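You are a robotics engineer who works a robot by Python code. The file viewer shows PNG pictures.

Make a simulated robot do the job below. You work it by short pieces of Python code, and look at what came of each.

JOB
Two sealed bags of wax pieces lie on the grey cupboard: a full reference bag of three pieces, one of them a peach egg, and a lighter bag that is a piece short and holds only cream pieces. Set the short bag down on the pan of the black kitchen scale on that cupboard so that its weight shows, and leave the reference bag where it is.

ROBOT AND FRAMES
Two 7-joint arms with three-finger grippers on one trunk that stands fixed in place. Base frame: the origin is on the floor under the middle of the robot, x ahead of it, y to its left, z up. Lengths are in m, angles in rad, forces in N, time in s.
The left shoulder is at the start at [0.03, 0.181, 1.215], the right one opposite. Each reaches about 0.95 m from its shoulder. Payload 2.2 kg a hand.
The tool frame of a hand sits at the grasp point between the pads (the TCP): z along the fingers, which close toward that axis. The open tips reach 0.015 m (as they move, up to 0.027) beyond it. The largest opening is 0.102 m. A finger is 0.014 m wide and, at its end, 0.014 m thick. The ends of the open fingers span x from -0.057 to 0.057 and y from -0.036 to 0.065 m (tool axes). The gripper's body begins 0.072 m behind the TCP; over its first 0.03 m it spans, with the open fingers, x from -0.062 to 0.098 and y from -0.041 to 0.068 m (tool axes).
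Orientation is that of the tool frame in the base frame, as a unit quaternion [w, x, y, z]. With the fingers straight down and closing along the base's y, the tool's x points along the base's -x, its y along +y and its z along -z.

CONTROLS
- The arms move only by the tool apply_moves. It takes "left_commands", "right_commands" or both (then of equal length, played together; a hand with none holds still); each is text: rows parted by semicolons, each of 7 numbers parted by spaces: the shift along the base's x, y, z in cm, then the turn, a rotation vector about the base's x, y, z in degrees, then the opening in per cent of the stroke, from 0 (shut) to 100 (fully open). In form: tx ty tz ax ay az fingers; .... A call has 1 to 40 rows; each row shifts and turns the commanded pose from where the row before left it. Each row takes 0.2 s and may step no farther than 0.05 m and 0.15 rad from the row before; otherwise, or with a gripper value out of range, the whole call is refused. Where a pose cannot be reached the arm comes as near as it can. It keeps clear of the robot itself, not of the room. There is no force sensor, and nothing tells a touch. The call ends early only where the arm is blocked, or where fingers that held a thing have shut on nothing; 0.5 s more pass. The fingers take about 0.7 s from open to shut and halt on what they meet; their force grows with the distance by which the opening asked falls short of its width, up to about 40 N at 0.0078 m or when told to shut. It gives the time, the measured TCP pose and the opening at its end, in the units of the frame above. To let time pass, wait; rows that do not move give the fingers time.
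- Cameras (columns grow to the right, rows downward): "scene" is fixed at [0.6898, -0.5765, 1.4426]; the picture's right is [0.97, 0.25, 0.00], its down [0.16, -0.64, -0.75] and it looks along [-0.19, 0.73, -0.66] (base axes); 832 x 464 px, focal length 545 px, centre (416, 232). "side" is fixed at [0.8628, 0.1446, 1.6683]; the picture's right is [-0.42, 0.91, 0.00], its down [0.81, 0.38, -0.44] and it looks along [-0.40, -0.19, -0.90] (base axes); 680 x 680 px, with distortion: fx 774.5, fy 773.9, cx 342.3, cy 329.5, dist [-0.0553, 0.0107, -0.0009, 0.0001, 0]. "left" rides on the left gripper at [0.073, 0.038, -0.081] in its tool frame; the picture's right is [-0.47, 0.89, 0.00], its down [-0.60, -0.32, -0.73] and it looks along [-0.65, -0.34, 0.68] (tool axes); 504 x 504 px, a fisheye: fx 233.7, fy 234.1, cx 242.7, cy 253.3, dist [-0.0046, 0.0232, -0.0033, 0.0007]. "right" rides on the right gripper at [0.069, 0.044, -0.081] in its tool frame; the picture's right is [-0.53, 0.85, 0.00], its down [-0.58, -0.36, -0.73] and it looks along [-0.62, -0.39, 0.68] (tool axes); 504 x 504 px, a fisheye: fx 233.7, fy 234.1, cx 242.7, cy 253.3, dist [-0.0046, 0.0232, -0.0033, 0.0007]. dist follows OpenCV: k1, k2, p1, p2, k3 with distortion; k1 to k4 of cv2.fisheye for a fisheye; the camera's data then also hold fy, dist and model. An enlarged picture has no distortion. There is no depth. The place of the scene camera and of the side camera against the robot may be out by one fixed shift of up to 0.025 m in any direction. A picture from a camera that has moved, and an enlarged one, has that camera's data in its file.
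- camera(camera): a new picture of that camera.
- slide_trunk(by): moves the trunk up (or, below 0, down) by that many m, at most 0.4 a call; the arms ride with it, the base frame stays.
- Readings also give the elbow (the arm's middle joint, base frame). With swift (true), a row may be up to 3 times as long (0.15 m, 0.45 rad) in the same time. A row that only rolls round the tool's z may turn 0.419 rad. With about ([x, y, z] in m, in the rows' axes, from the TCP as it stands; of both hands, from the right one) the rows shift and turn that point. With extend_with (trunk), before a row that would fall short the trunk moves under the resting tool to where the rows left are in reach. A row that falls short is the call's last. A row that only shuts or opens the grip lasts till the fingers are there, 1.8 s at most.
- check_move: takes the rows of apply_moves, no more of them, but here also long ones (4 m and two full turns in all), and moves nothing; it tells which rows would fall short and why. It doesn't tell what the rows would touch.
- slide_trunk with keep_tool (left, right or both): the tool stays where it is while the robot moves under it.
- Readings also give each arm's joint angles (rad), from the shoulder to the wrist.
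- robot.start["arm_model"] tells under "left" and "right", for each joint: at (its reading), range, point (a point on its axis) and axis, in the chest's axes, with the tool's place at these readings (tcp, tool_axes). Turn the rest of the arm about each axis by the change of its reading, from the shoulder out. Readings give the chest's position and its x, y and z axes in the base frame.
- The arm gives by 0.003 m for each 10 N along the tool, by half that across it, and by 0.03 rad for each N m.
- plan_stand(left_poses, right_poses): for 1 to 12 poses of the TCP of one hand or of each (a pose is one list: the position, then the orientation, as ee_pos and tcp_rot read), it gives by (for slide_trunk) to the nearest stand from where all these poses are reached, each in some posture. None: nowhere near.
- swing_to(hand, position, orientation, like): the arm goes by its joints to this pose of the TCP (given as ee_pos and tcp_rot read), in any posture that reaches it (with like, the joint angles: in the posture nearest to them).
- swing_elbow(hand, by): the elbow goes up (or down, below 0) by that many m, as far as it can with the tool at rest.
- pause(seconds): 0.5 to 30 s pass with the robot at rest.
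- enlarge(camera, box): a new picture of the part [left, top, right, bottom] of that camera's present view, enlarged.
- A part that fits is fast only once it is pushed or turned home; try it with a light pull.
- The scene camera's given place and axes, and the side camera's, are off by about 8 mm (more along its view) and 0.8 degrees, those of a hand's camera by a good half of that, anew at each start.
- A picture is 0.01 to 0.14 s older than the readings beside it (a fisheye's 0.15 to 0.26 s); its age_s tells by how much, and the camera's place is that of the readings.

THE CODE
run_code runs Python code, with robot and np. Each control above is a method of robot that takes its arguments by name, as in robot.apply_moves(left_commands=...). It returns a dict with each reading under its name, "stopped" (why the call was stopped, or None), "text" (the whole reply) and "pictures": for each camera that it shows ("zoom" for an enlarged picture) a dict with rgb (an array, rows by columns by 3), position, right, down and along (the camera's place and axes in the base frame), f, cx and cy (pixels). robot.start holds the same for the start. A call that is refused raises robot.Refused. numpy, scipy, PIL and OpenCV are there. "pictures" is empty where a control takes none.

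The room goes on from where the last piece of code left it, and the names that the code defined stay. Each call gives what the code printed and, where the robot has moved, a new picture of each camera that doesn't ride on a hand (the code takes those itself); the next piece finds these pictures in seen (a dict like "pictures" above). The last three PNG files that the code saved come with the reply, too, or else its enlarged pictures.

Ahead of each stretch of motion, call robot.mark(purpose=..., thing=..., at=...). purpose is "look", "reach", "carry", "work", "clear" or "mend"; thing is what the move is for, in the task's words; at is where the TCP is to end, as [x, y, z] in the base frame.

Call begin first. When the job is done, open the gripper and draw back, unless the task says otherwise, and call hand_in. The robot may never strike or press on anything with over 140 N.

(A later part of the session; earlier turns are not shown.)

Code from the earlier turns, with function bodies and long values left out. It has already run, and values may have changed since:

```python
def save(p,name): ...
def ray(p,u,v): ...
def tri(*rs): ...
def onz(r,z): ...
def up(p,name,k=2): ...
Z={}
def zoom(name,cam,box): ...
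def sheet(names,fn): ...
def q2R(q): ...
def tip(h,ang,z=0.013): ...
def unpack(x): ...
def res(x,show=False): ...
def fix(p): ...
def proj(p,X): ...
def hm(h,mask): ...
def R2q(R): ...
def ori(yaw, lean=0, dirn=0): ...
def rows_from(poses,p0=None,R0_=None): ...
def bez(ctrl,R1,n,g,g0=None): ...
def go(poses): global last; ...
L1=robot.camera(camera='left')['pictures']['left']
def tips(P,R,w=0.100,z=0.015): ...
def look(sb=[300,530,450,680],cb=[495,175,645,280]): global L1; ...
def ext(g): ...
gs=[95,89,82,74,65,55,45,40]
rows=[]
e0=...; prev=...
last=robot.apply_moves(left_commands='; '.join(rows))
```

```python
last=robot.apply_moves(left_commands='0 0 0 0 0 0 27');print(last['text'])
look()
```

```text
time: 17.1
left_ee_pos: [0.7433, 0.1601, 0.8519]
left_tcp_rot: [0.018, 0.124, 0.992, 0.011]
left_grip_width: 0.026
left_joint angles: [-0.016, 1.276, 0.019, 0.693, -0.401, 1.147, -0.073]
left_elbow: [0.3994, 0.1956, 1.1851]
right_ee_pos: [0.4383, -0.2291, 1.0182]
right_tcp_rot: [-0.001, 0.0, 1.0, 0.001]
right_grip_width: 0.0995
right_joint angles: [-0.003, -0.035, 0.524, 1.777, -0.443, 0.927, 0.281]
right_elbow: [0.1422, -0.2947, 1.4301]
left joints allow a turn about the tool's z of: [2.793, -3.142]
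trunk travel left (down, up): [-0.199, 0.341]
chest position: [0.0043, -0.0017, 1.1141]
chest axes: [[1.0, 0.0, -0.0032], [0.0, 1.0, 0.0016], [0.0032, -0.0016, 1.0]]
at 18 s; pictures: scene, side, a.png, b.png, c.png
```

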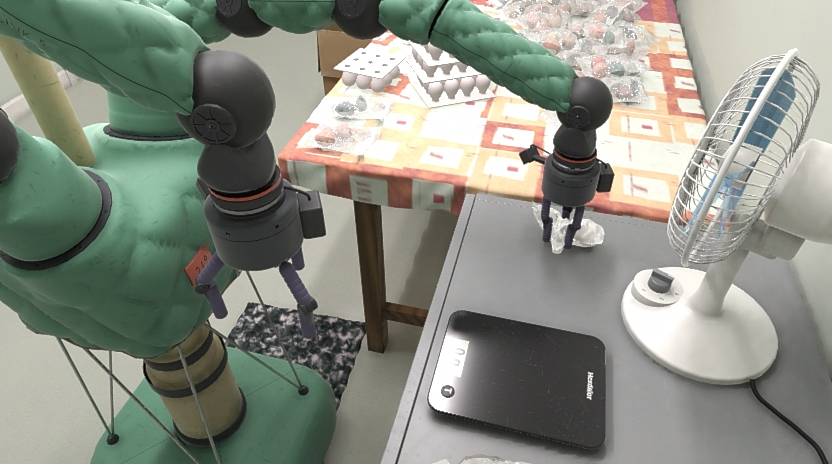

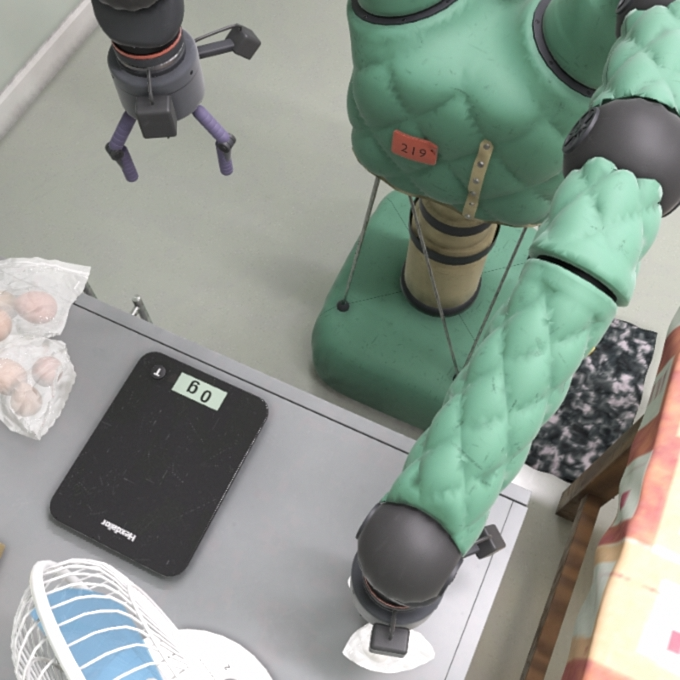

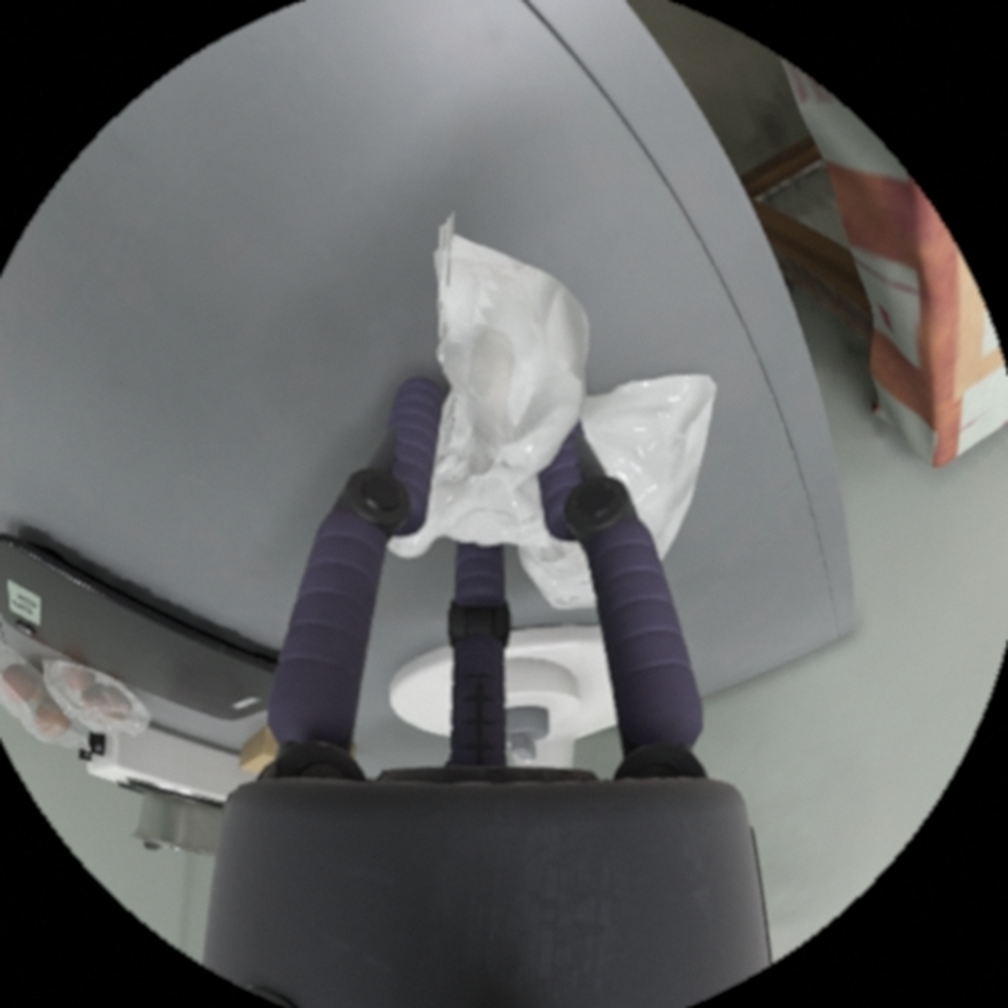

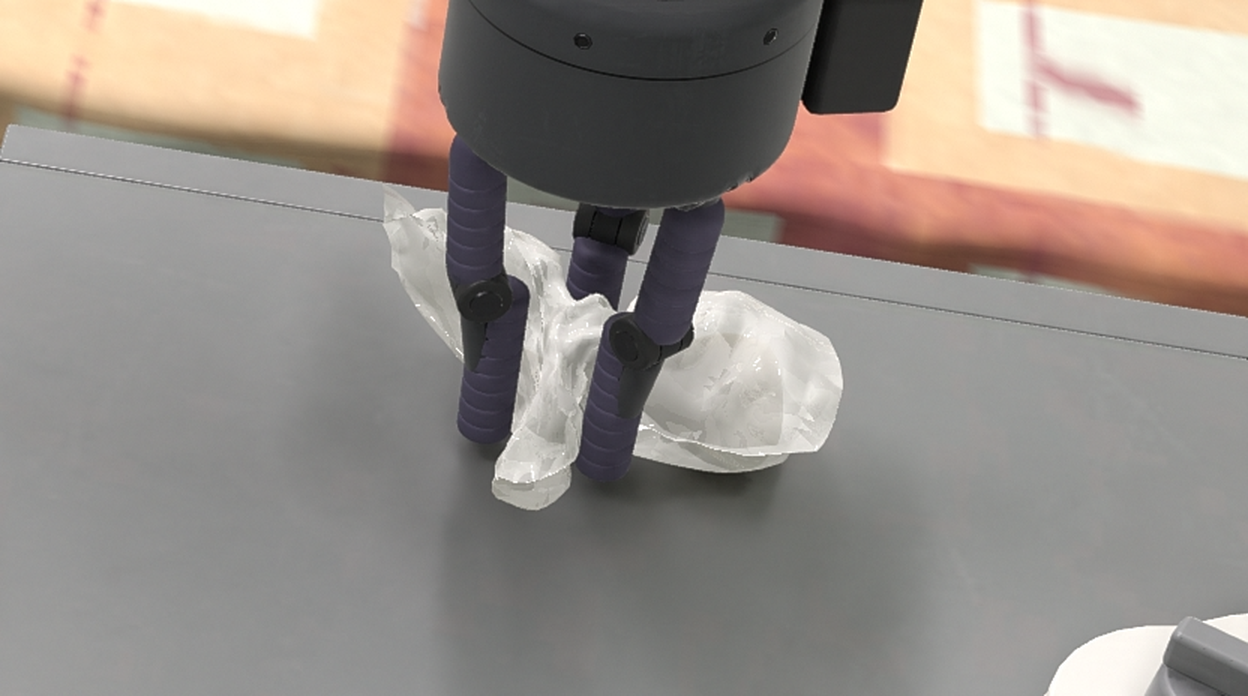

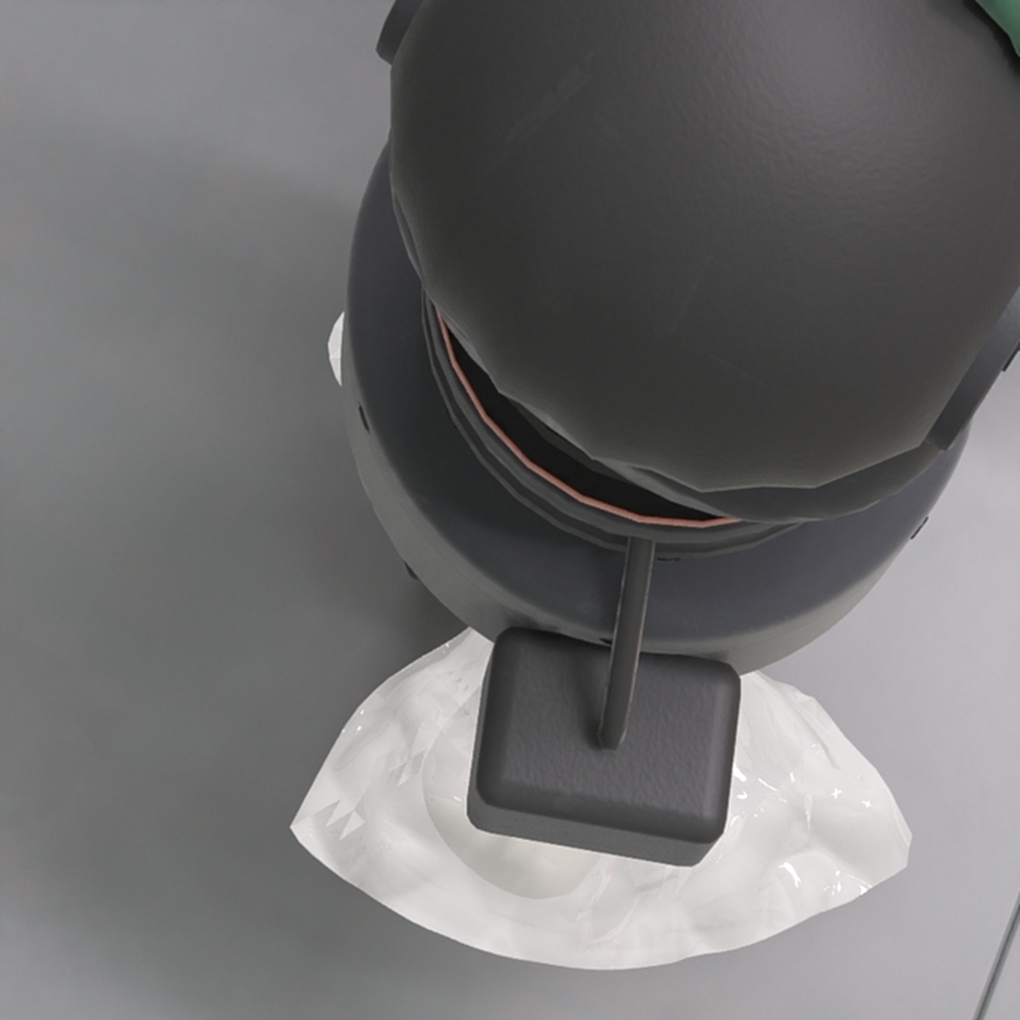

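```python
robot.mark(purpose='carry',thing='short bag',at=[0.713,-0.13,0.876])
p=np.array(last['left_ee_pos'])
path=bez([p+[0,0,0.03],p+[-0.005,-0.003,0.065],[0.728,0.135,0.932]],ori(-16,5,0),7,22)
path=[(p+[0,0,0.0003],q2R(last['left_tcp_rot']),22)]+path
go(path)
look(cb=[470,130,670,280])
for lean in (4,7,10,13):
    R=ori(-31,lean,-24)
    print(lean,robot.check_move(left_commands=rows_from([([0.713,-0.13,0.93],R,22),([0.713,-0.13,0.875],R,22)]))['text'][:300])
```

```text
time: 20.6
left_ee_pos: [0.7278, 0.1367, 0.9311]
left_tcp_rot: [0.038, 0.138, 0.99, 0.002]
left_grip_width: 0.0209
left_joint angles: [-0.082, 1.058, 0.068, 0.871, -0.386, 1.121, -0.042]
left_elbow: [0.3781, 0.2028, 1.2551]
right_ee_pos: [0.4385, -0.2291, 1.0181]
right_tcp_rot: [-0.001, 0.0, 1.0, 0.001]
right_grip_width: 0.0995
right_joint angles: [-0.003, -0.035, 0.524, 1.777, -0.443, 0.927, 0.281]
right_elbow: [0.1422, -0.2947, 1.4301]
left joints allow a turn about the tool's z of: [2.967, -2.967]
trunk travel left (down, up): [-0.199, 0.341]
chest position: [0.0045, -0.0019, 1.114]
chest axes: [[1.0, 0.0, -0.0034], [0.0, 1.0, 0.0017], [0.0034, -0.0017, 1.0]]
4 left hand would fall short: row 1, 2 (row 1: the arm is stretched; short by 0.012 m and 0.017 rad; no clear posture reaches the last pose from here; it does with the tool turned by [-0.14, -0.227, 0.0] rad about the base axes; with extend_with the robot looks for a place from which the rows are in r
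7 every row is in reach
10 every row is in reach
13 every row is in reach
at 22 s; pictures: scene, side, a.png, b.png, c.png
```

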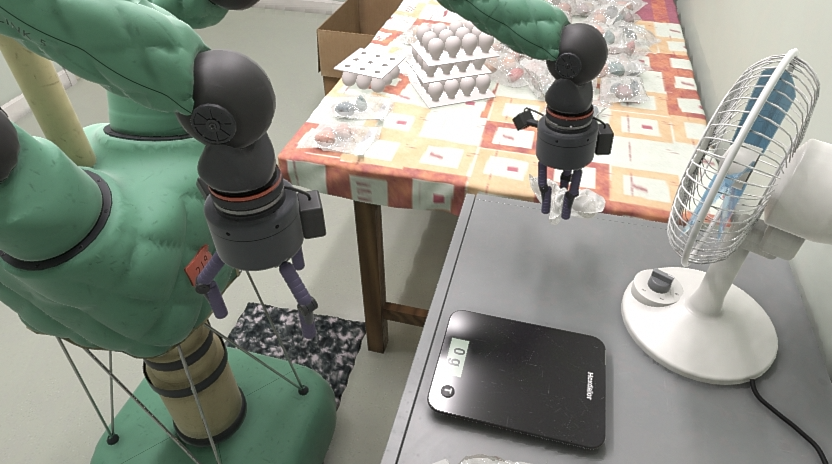

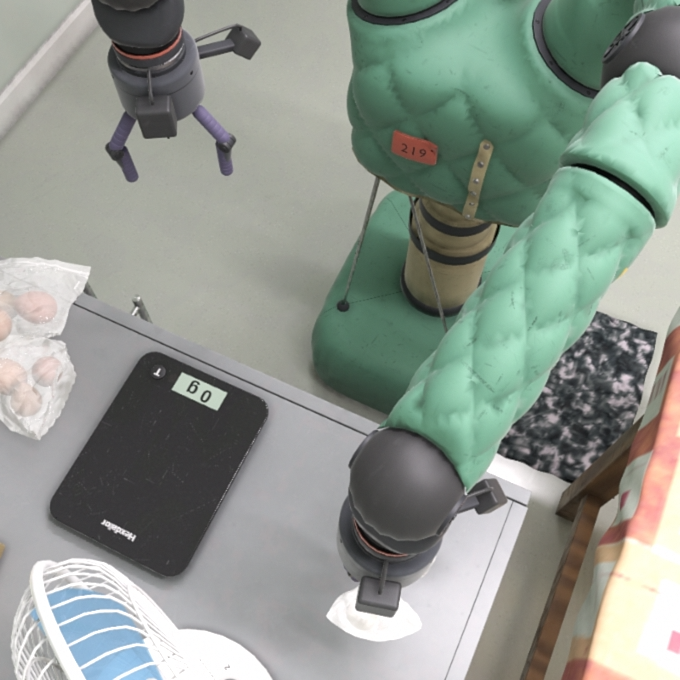

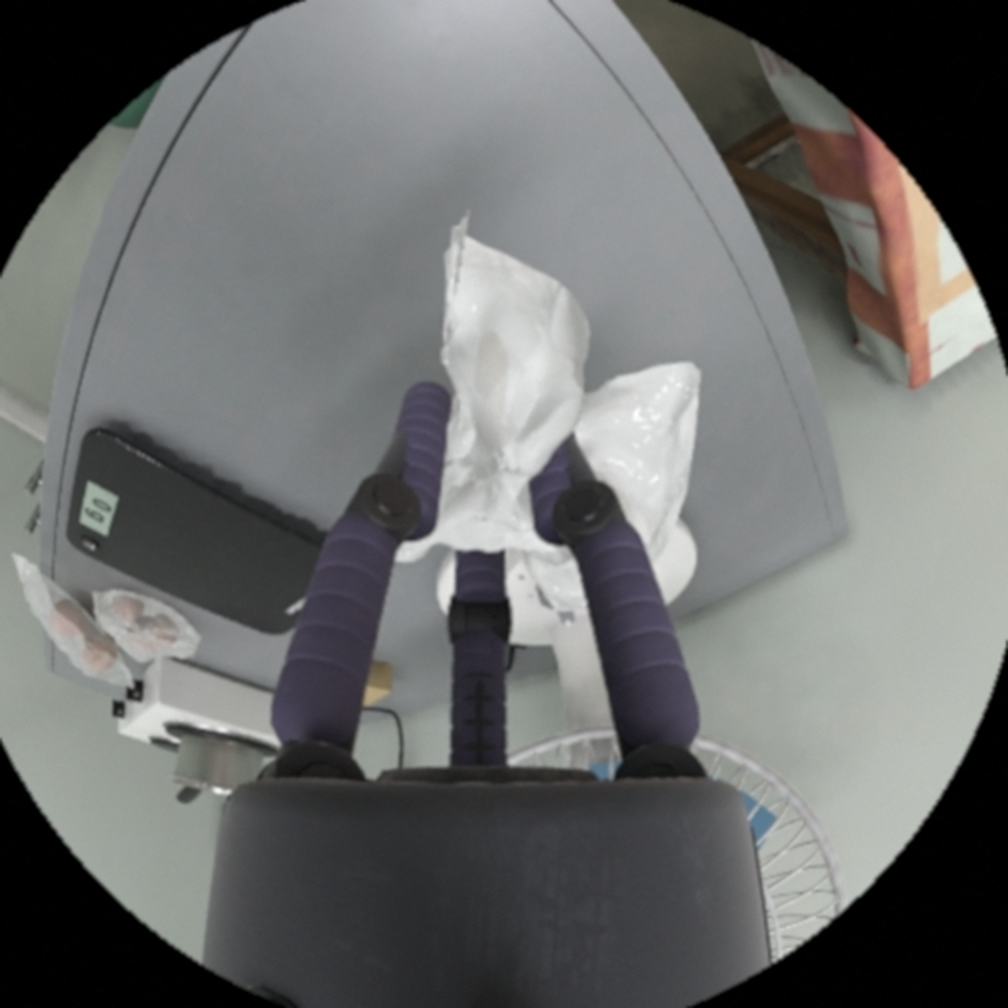

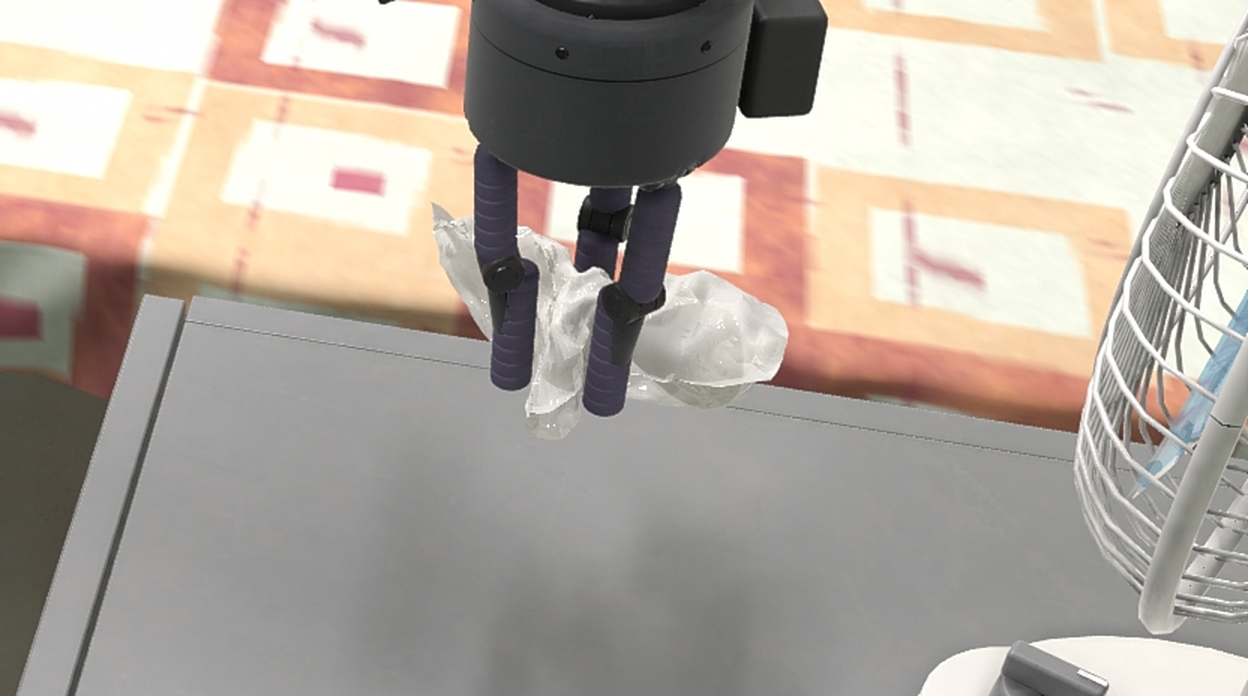

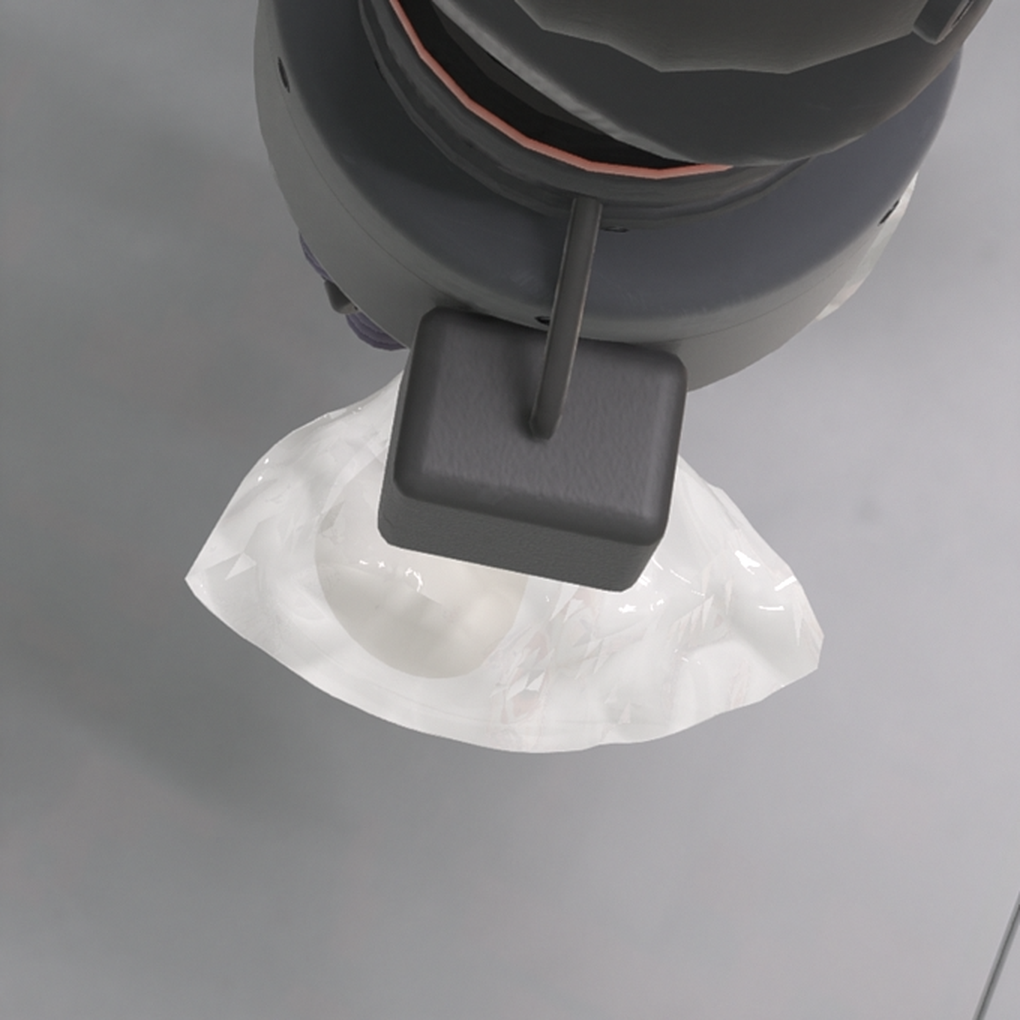

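```python
Rp=ori(-31,9,-24);pp=[0.712,-0.131,0.874]
path=bez([[0.715,0.04,0.945],[0.712,-0.08,0.945],[0.712,-0.131,0.945],[0.712,-0.131,0.905],pp],Rp,15,22)
ck=robot.check_move(left_commands=rows_from(path));print(ck['text'])
if 'every row' in ck['text']:
    go(path)
    print(tips(last['left_ee_pos'],q2R(last['left_tcp_rot']),0.021,0.0265))
    look(sb=[30,330,300,600],cb=[390,290,650,460])
```

```text
every row is in reach
time: 29.1
left_ee_pos: [0.7118, -0.134, 0.8745]
left_tcp_rot: [0.079, 0.264, 0.961, -0.014]
left_grip_width: 0.0214
left_joint angles: [-0.401, 1.426, 0.035, 0.579, -0.353, 1.096, 0.0]
left_elbow: [0.3756, 0.0489, 1.1738]
right_ee_pos: [0.4384, -0.2292, 1.0181]
right_tcp_rot: [-0.001, 0.0, 1.0, 0.001]
right_grip_width: 0.0995
right_joint angles: [-0.007, -0.035, 0.524, 1.777, -0.443, 0.927, 0.284]
right_elbow: [0.1476, -0.2946, 1.4315]
left joints allow a turn about the tool's z of: [2.967, -2.967]
trunk travel left (down, up): [-0.199, 0.341]
chest position: [0.0046, -0.0041, 1.1134]
chest axes: [[1.0, 0.0, -0.0034], [0.0, 1.0, 0.0026], [0.0034, -0.0026, 1.0]]
[[ 0.7246 -0.1208  0.8486]
 [ 0.724  -0.151   0.8506]
 [ 0.6983 -0.1357  0.8458]]
at 30 s; pictures: scene, side, a.png, b.png, c.png
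```

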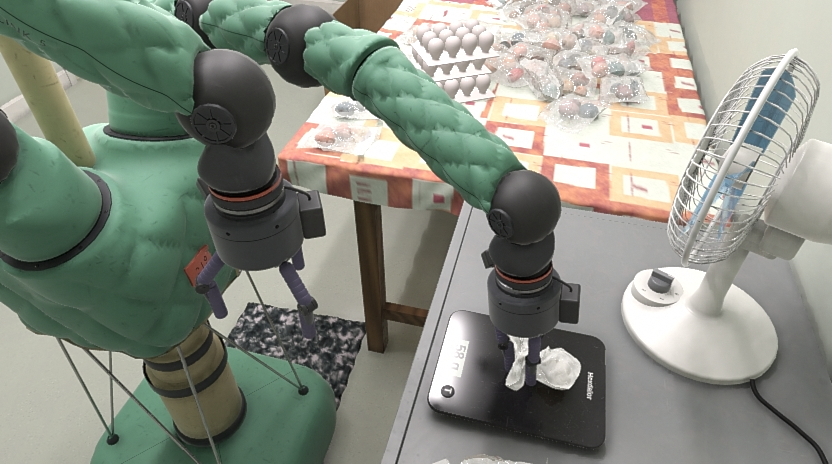

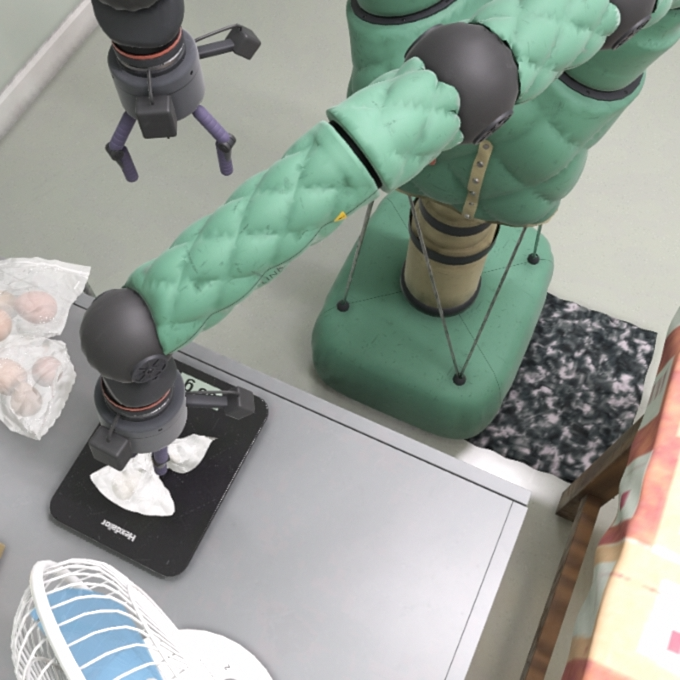

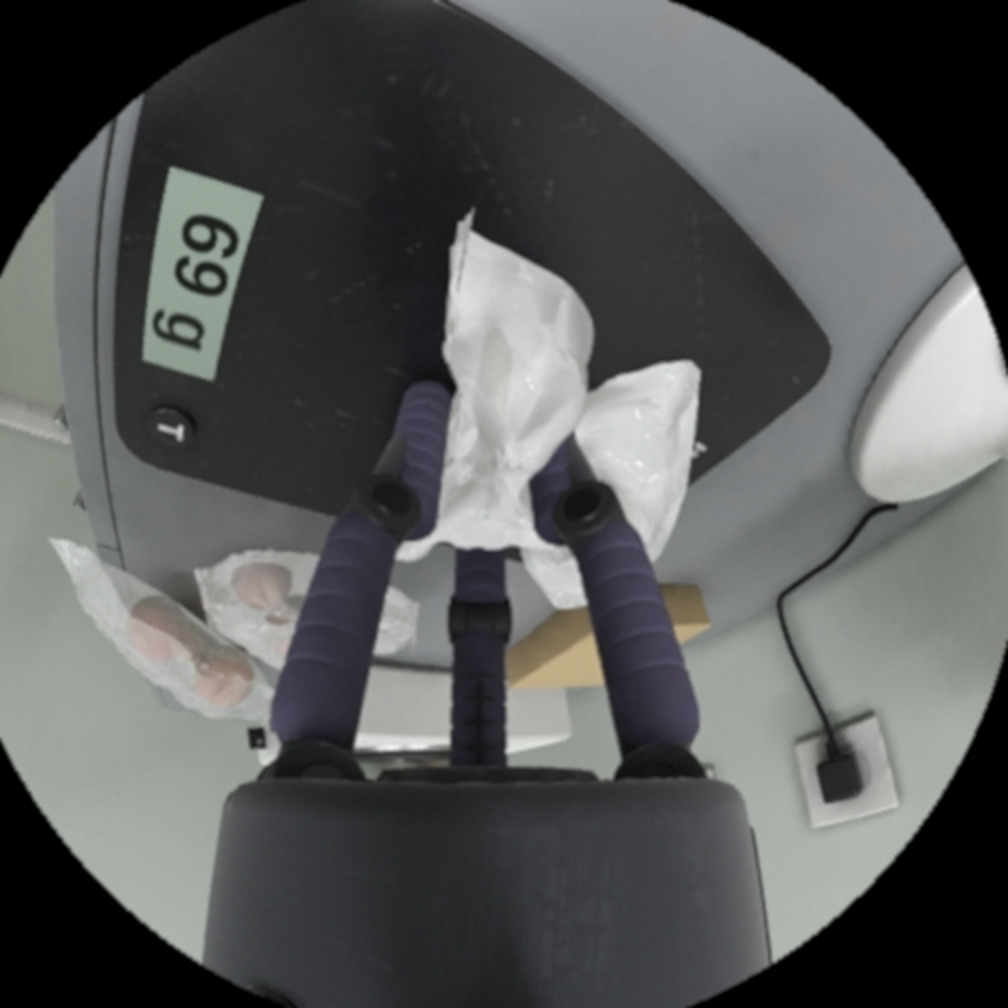

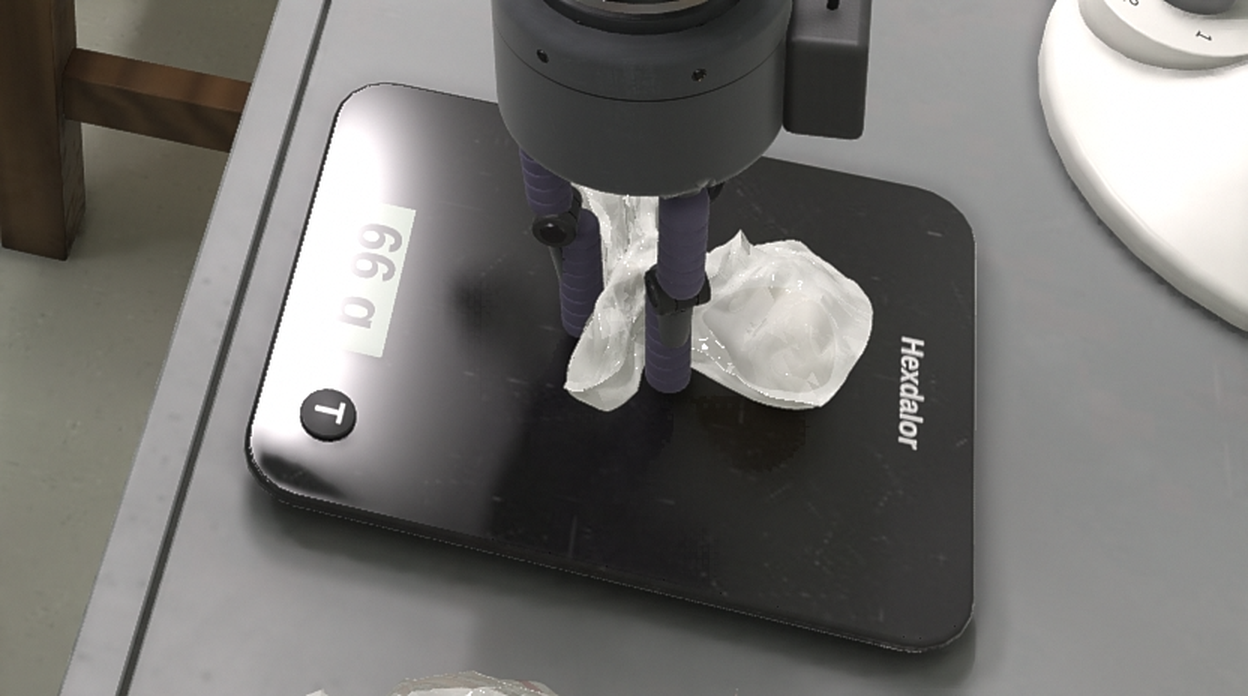

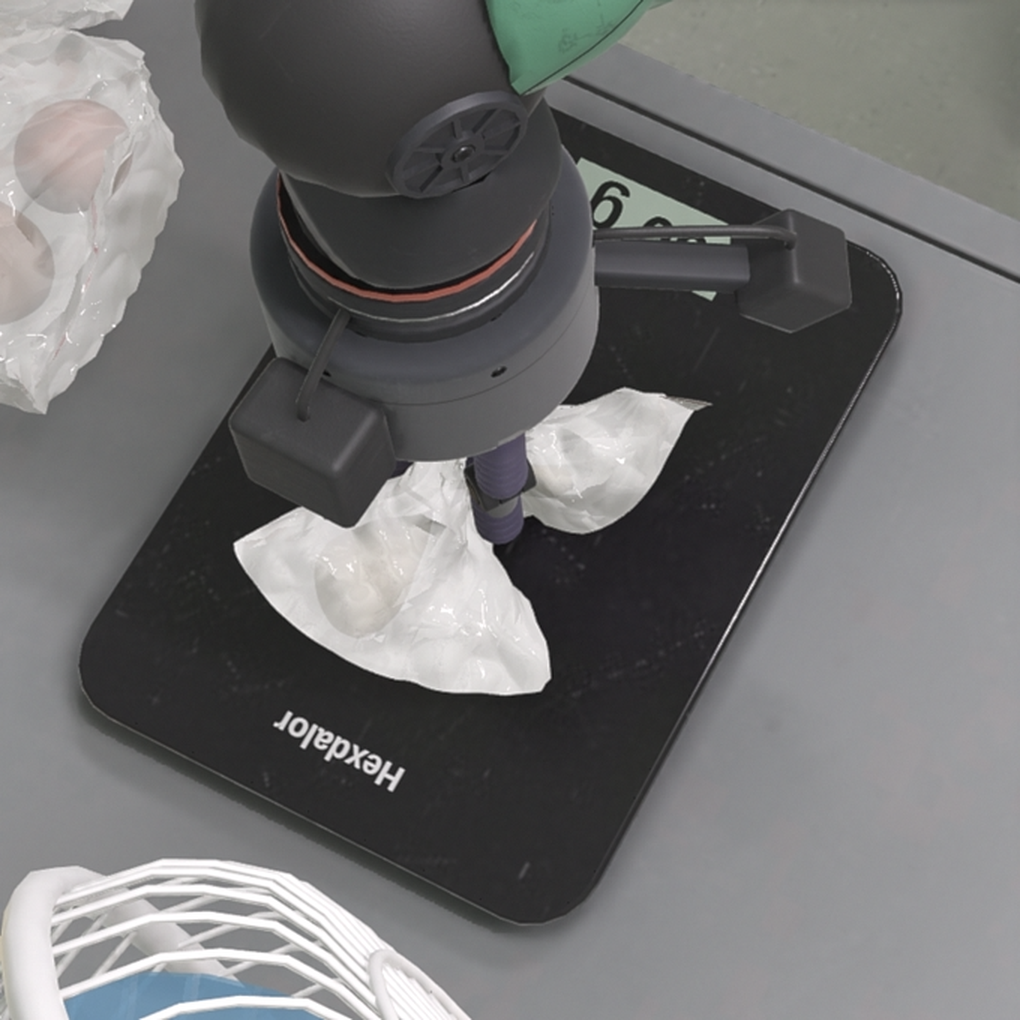

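```python
robot.mark(purpose='clear',thing='short bag',at=[0.66,-0.02,1.01])
last=robot.apply_moves(left_commands='; '.join('0 0 0 0 0 0 %d'%g for g in (35,60,100)));print(last['text'])
print(tips(last['left_ee_pos'],q2R(last['left_tcp_rot'])))
look(sb=[30,330,300,600],cb=[390,290,650,460])
```

```text
time: 31.5
left_ee_pos: [0.7115, -0.1343, 0.8749]
left_tcp_rot: [0.079, 0.265, 0.961, -0.012]
left_grip_width: 0.1001
left_joint angles: [-0.405, 1.424, 0.037, 0.579, -0.358, 1.096, 0.005]
left_elbow: [0.3779, 0.0459, 1.1753]
right_ee_pos: [0.4384, -0.2292, 1.0181]
right_tcp_rot: [-0.001, 0.0, 1.0, 0.001]
right_grip_width: 0.0995
right_joint angles: [-0.007, -0.035, 0.524, 1.777, -0.443, 0.927, 0.284]
right_elbow: [0.1476, -0.2946, 1.4315]
left joints allow a turn about the tool's z of: [2.967, -2.967]
trunk travel left (down, up): [-0.199, 0.341]
chest position: [0.0045, -0.0041, 1.1134]
chest axes: [[1.0, 0.0, -0.0034], [0.0, 1.0, 0.0026], [0.0034, -0.0026, 1.0]]
[[ 0.7428 -0.0863  0.8612]
 [ 0.7409 -0.1848  0.8674]
 [ 0.6573 -0.1347  0.8517]]
at 33 s; pictures: scene, side, a.png, b.png, c.png
```

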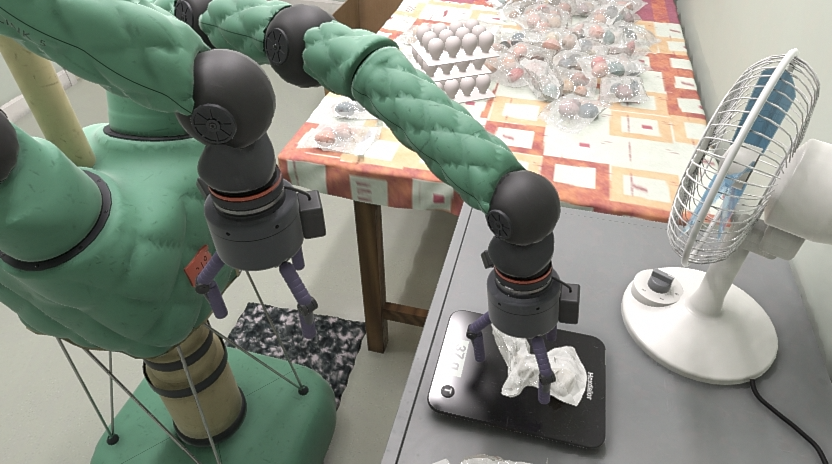

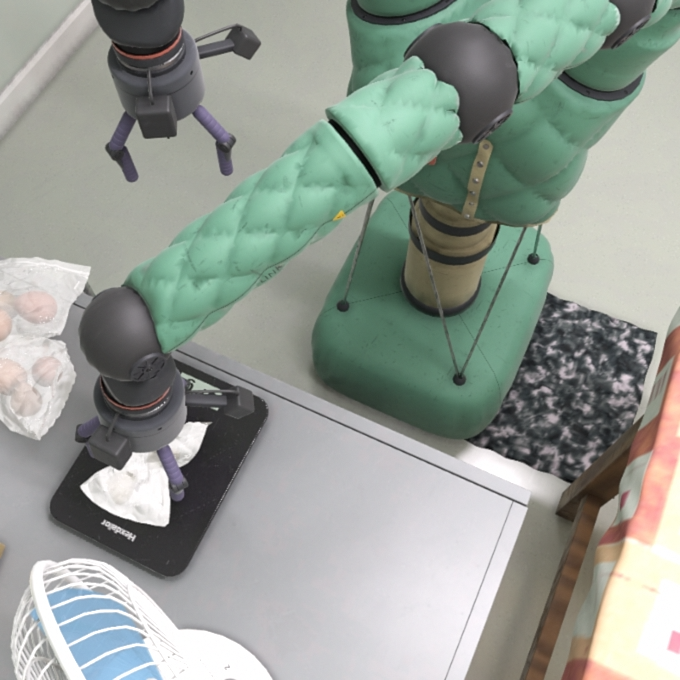

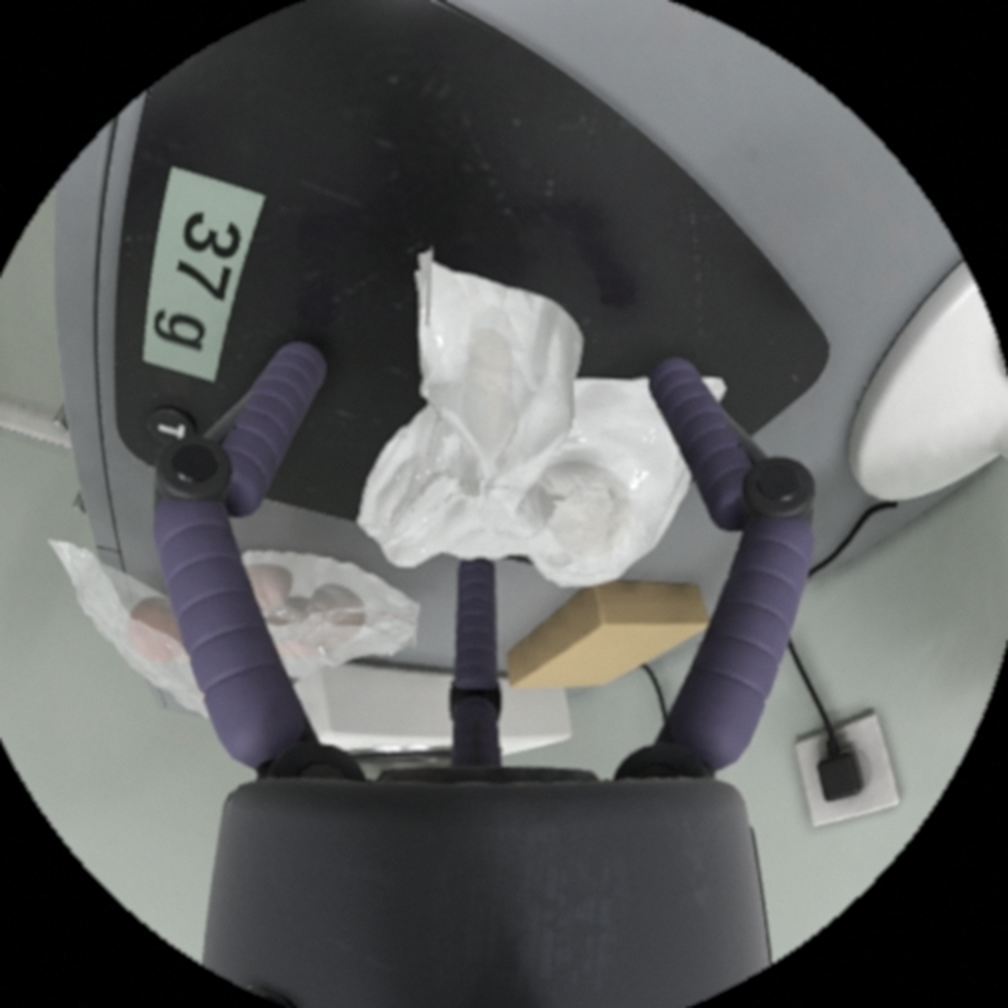

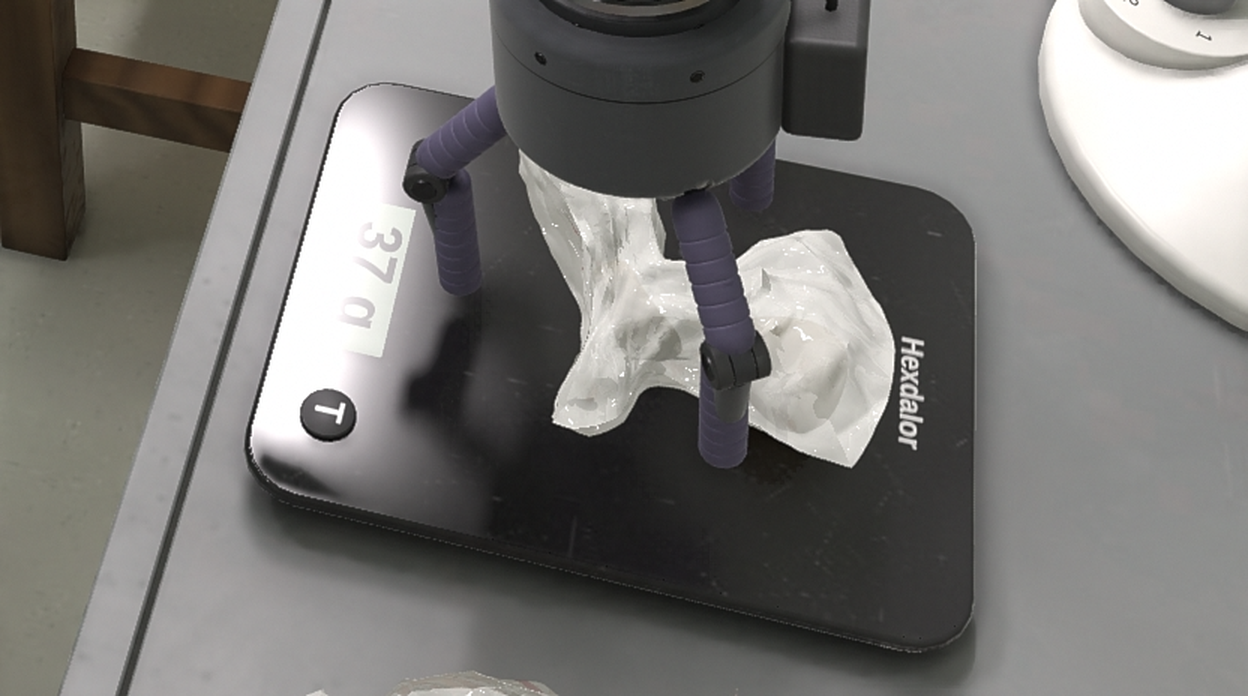

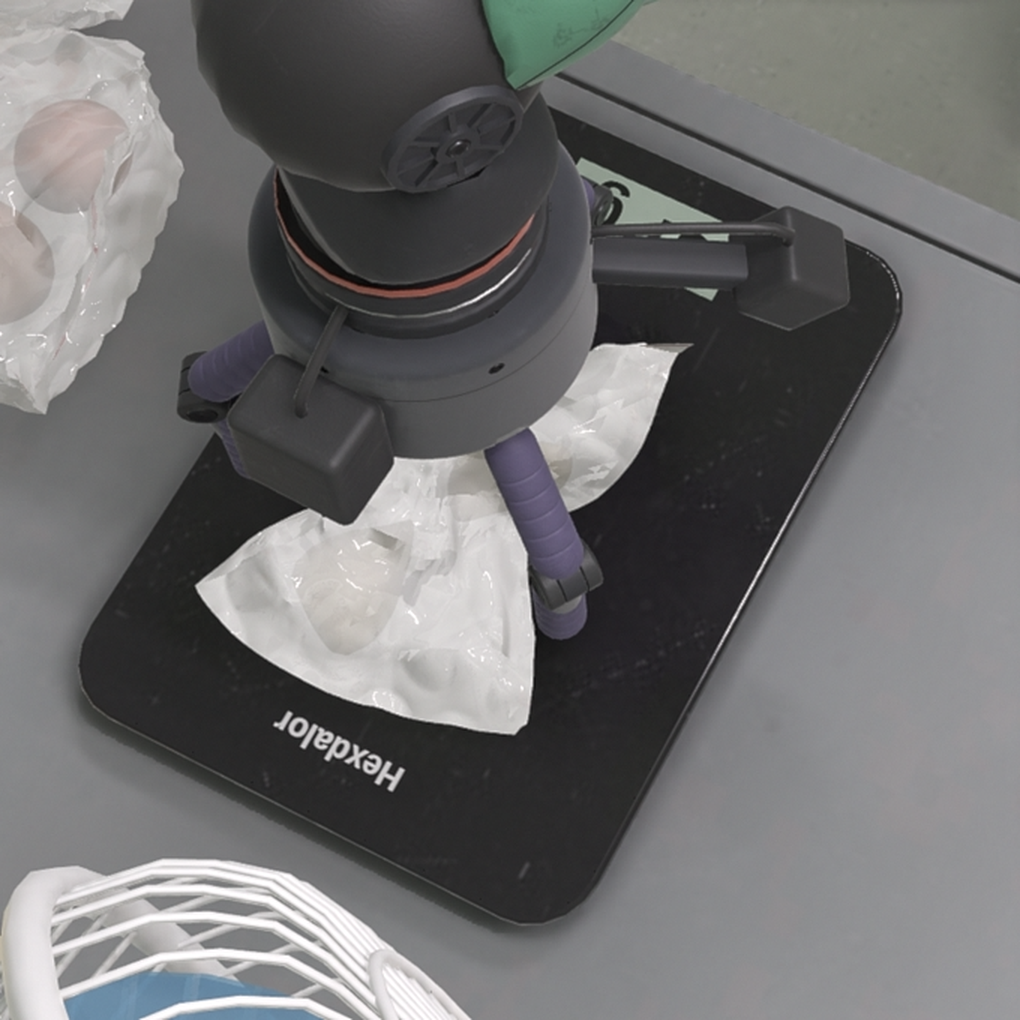

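```python
p=np.array(last['left_ee_pos'])
path=bez([p+[-0.006,0.003,0.06],p+[-0.012,0.006,0.115],[0.68,-0.09,1.005],[0.645,-0.01,1.01]],ori(-22,5,-15),10,100)
robot.mark(purpose='clear',thing='short bag',at=[0.645,-0.01,1.01])
go(path)
look(sb=[0,270,320,590],cb=[390,290,650,460])
```

```text
time: 36.0
left_ee_pos: [0.6447, -0.0097, 1.0108]
left_tcp_rot: [0.044, 0.192, 0.981, -0.003]
left_grip_width: 0.1001
left_joint angles: [-0.347, 0.803, 0.192, 1.114, -0.38, 1.091, 0.133]
left_elbow: [0.3235, 0.1484, 1.34]
right_ee_pos: [0.4383, -0.2292, 1.0181]
right_tcp_rot: [-0.001, 0.0, 1.0, 0.001]
right_grip_width: 0.0995
right_joint angles: [-0.005, -0.033, 0.524, 1.775, -0.443, 0.927, 0.283]
right_elbow: [0.1443, -0.2955, 1.4313]
left joints allow a turn about the tool's z of: [3.142, -2.793]
trunk travel left (down, up): [-0.199, 0.341]
chest position: [0.0033, -0.0021, 1.113]
chest axes: [[1.0, 0.0, -0.0031], [0.0, 1.0, 0.0021], [0.0031, -0.0021, 1.0]]
at 36 s; pictures: scene, side, a.png, b.png, c.png
```

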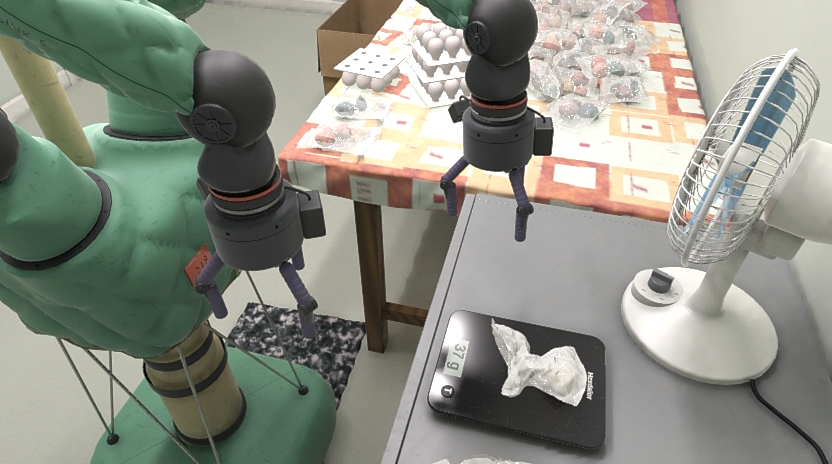

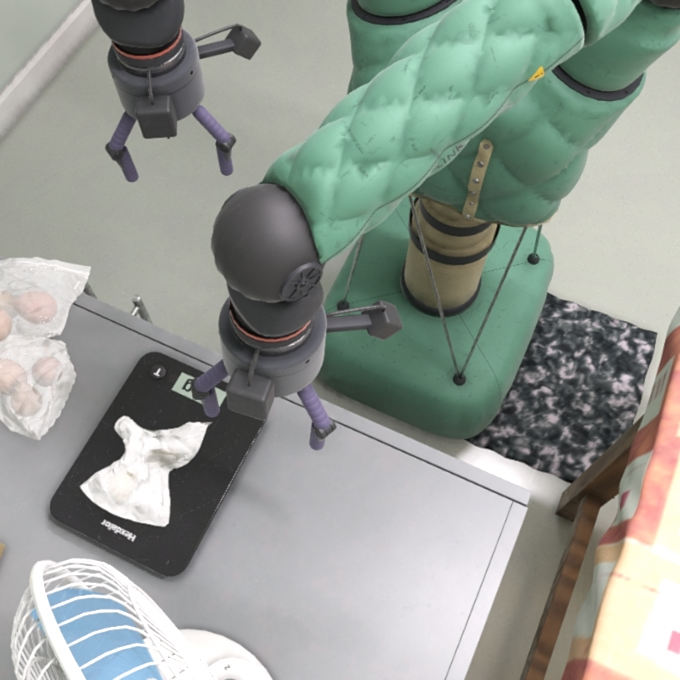

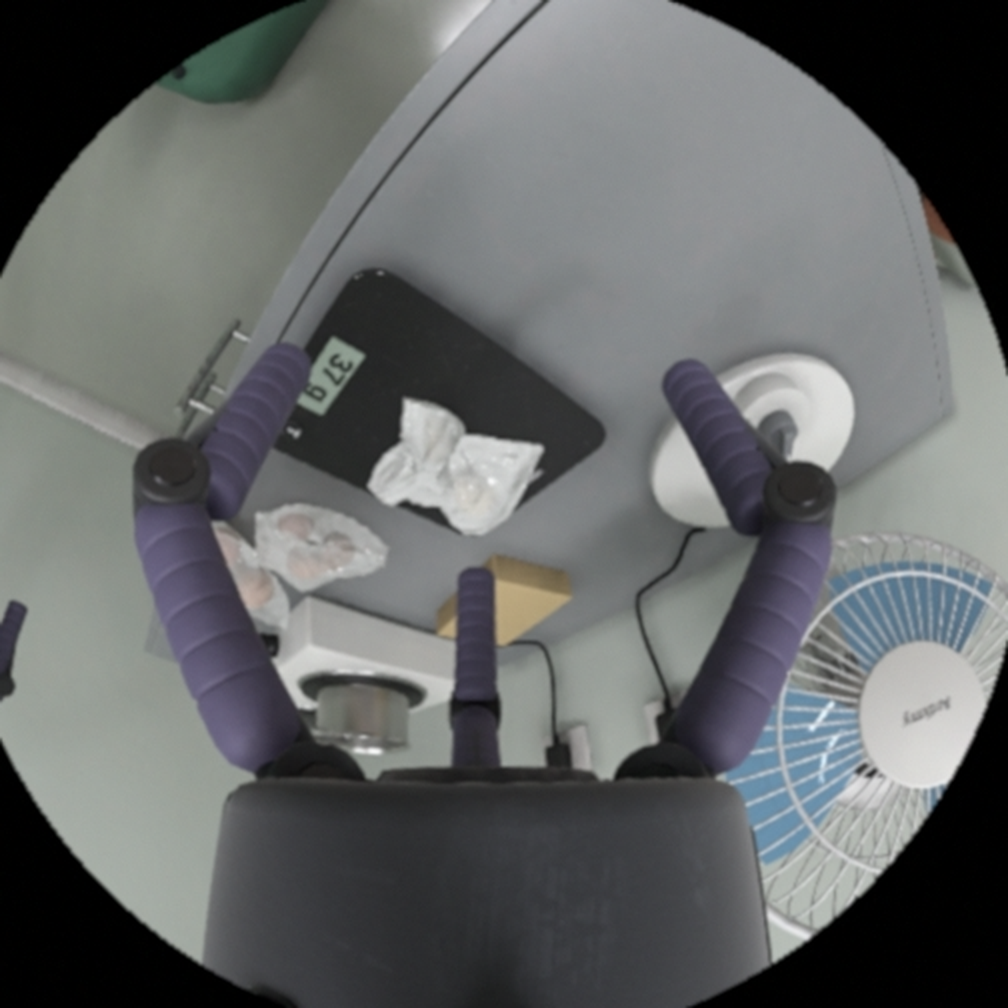

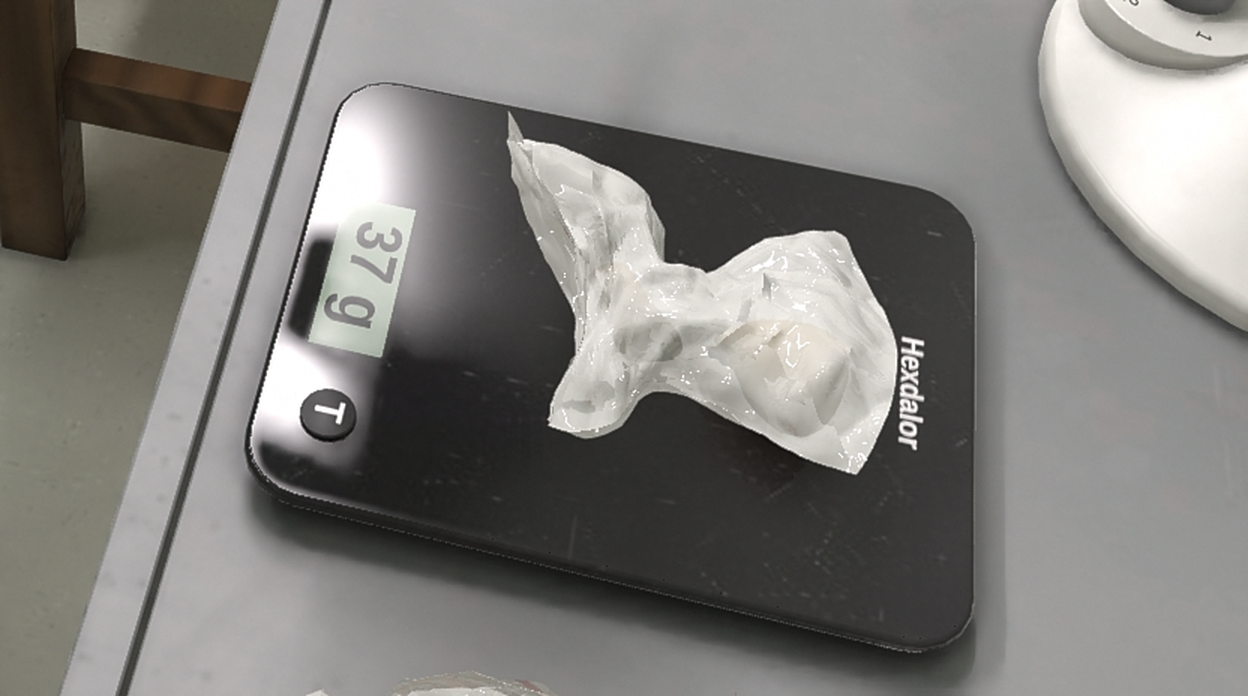

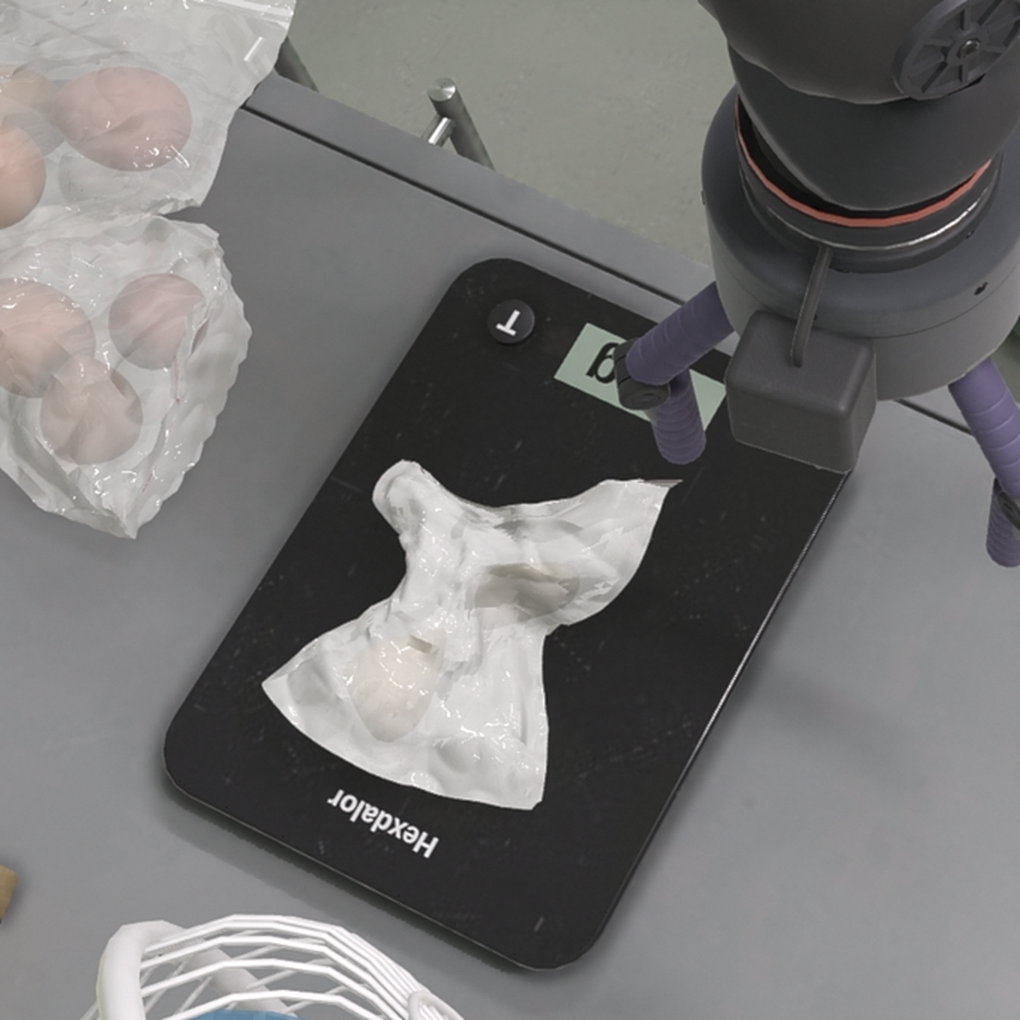

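Request:
hand_in()

```text
Handed in.
```

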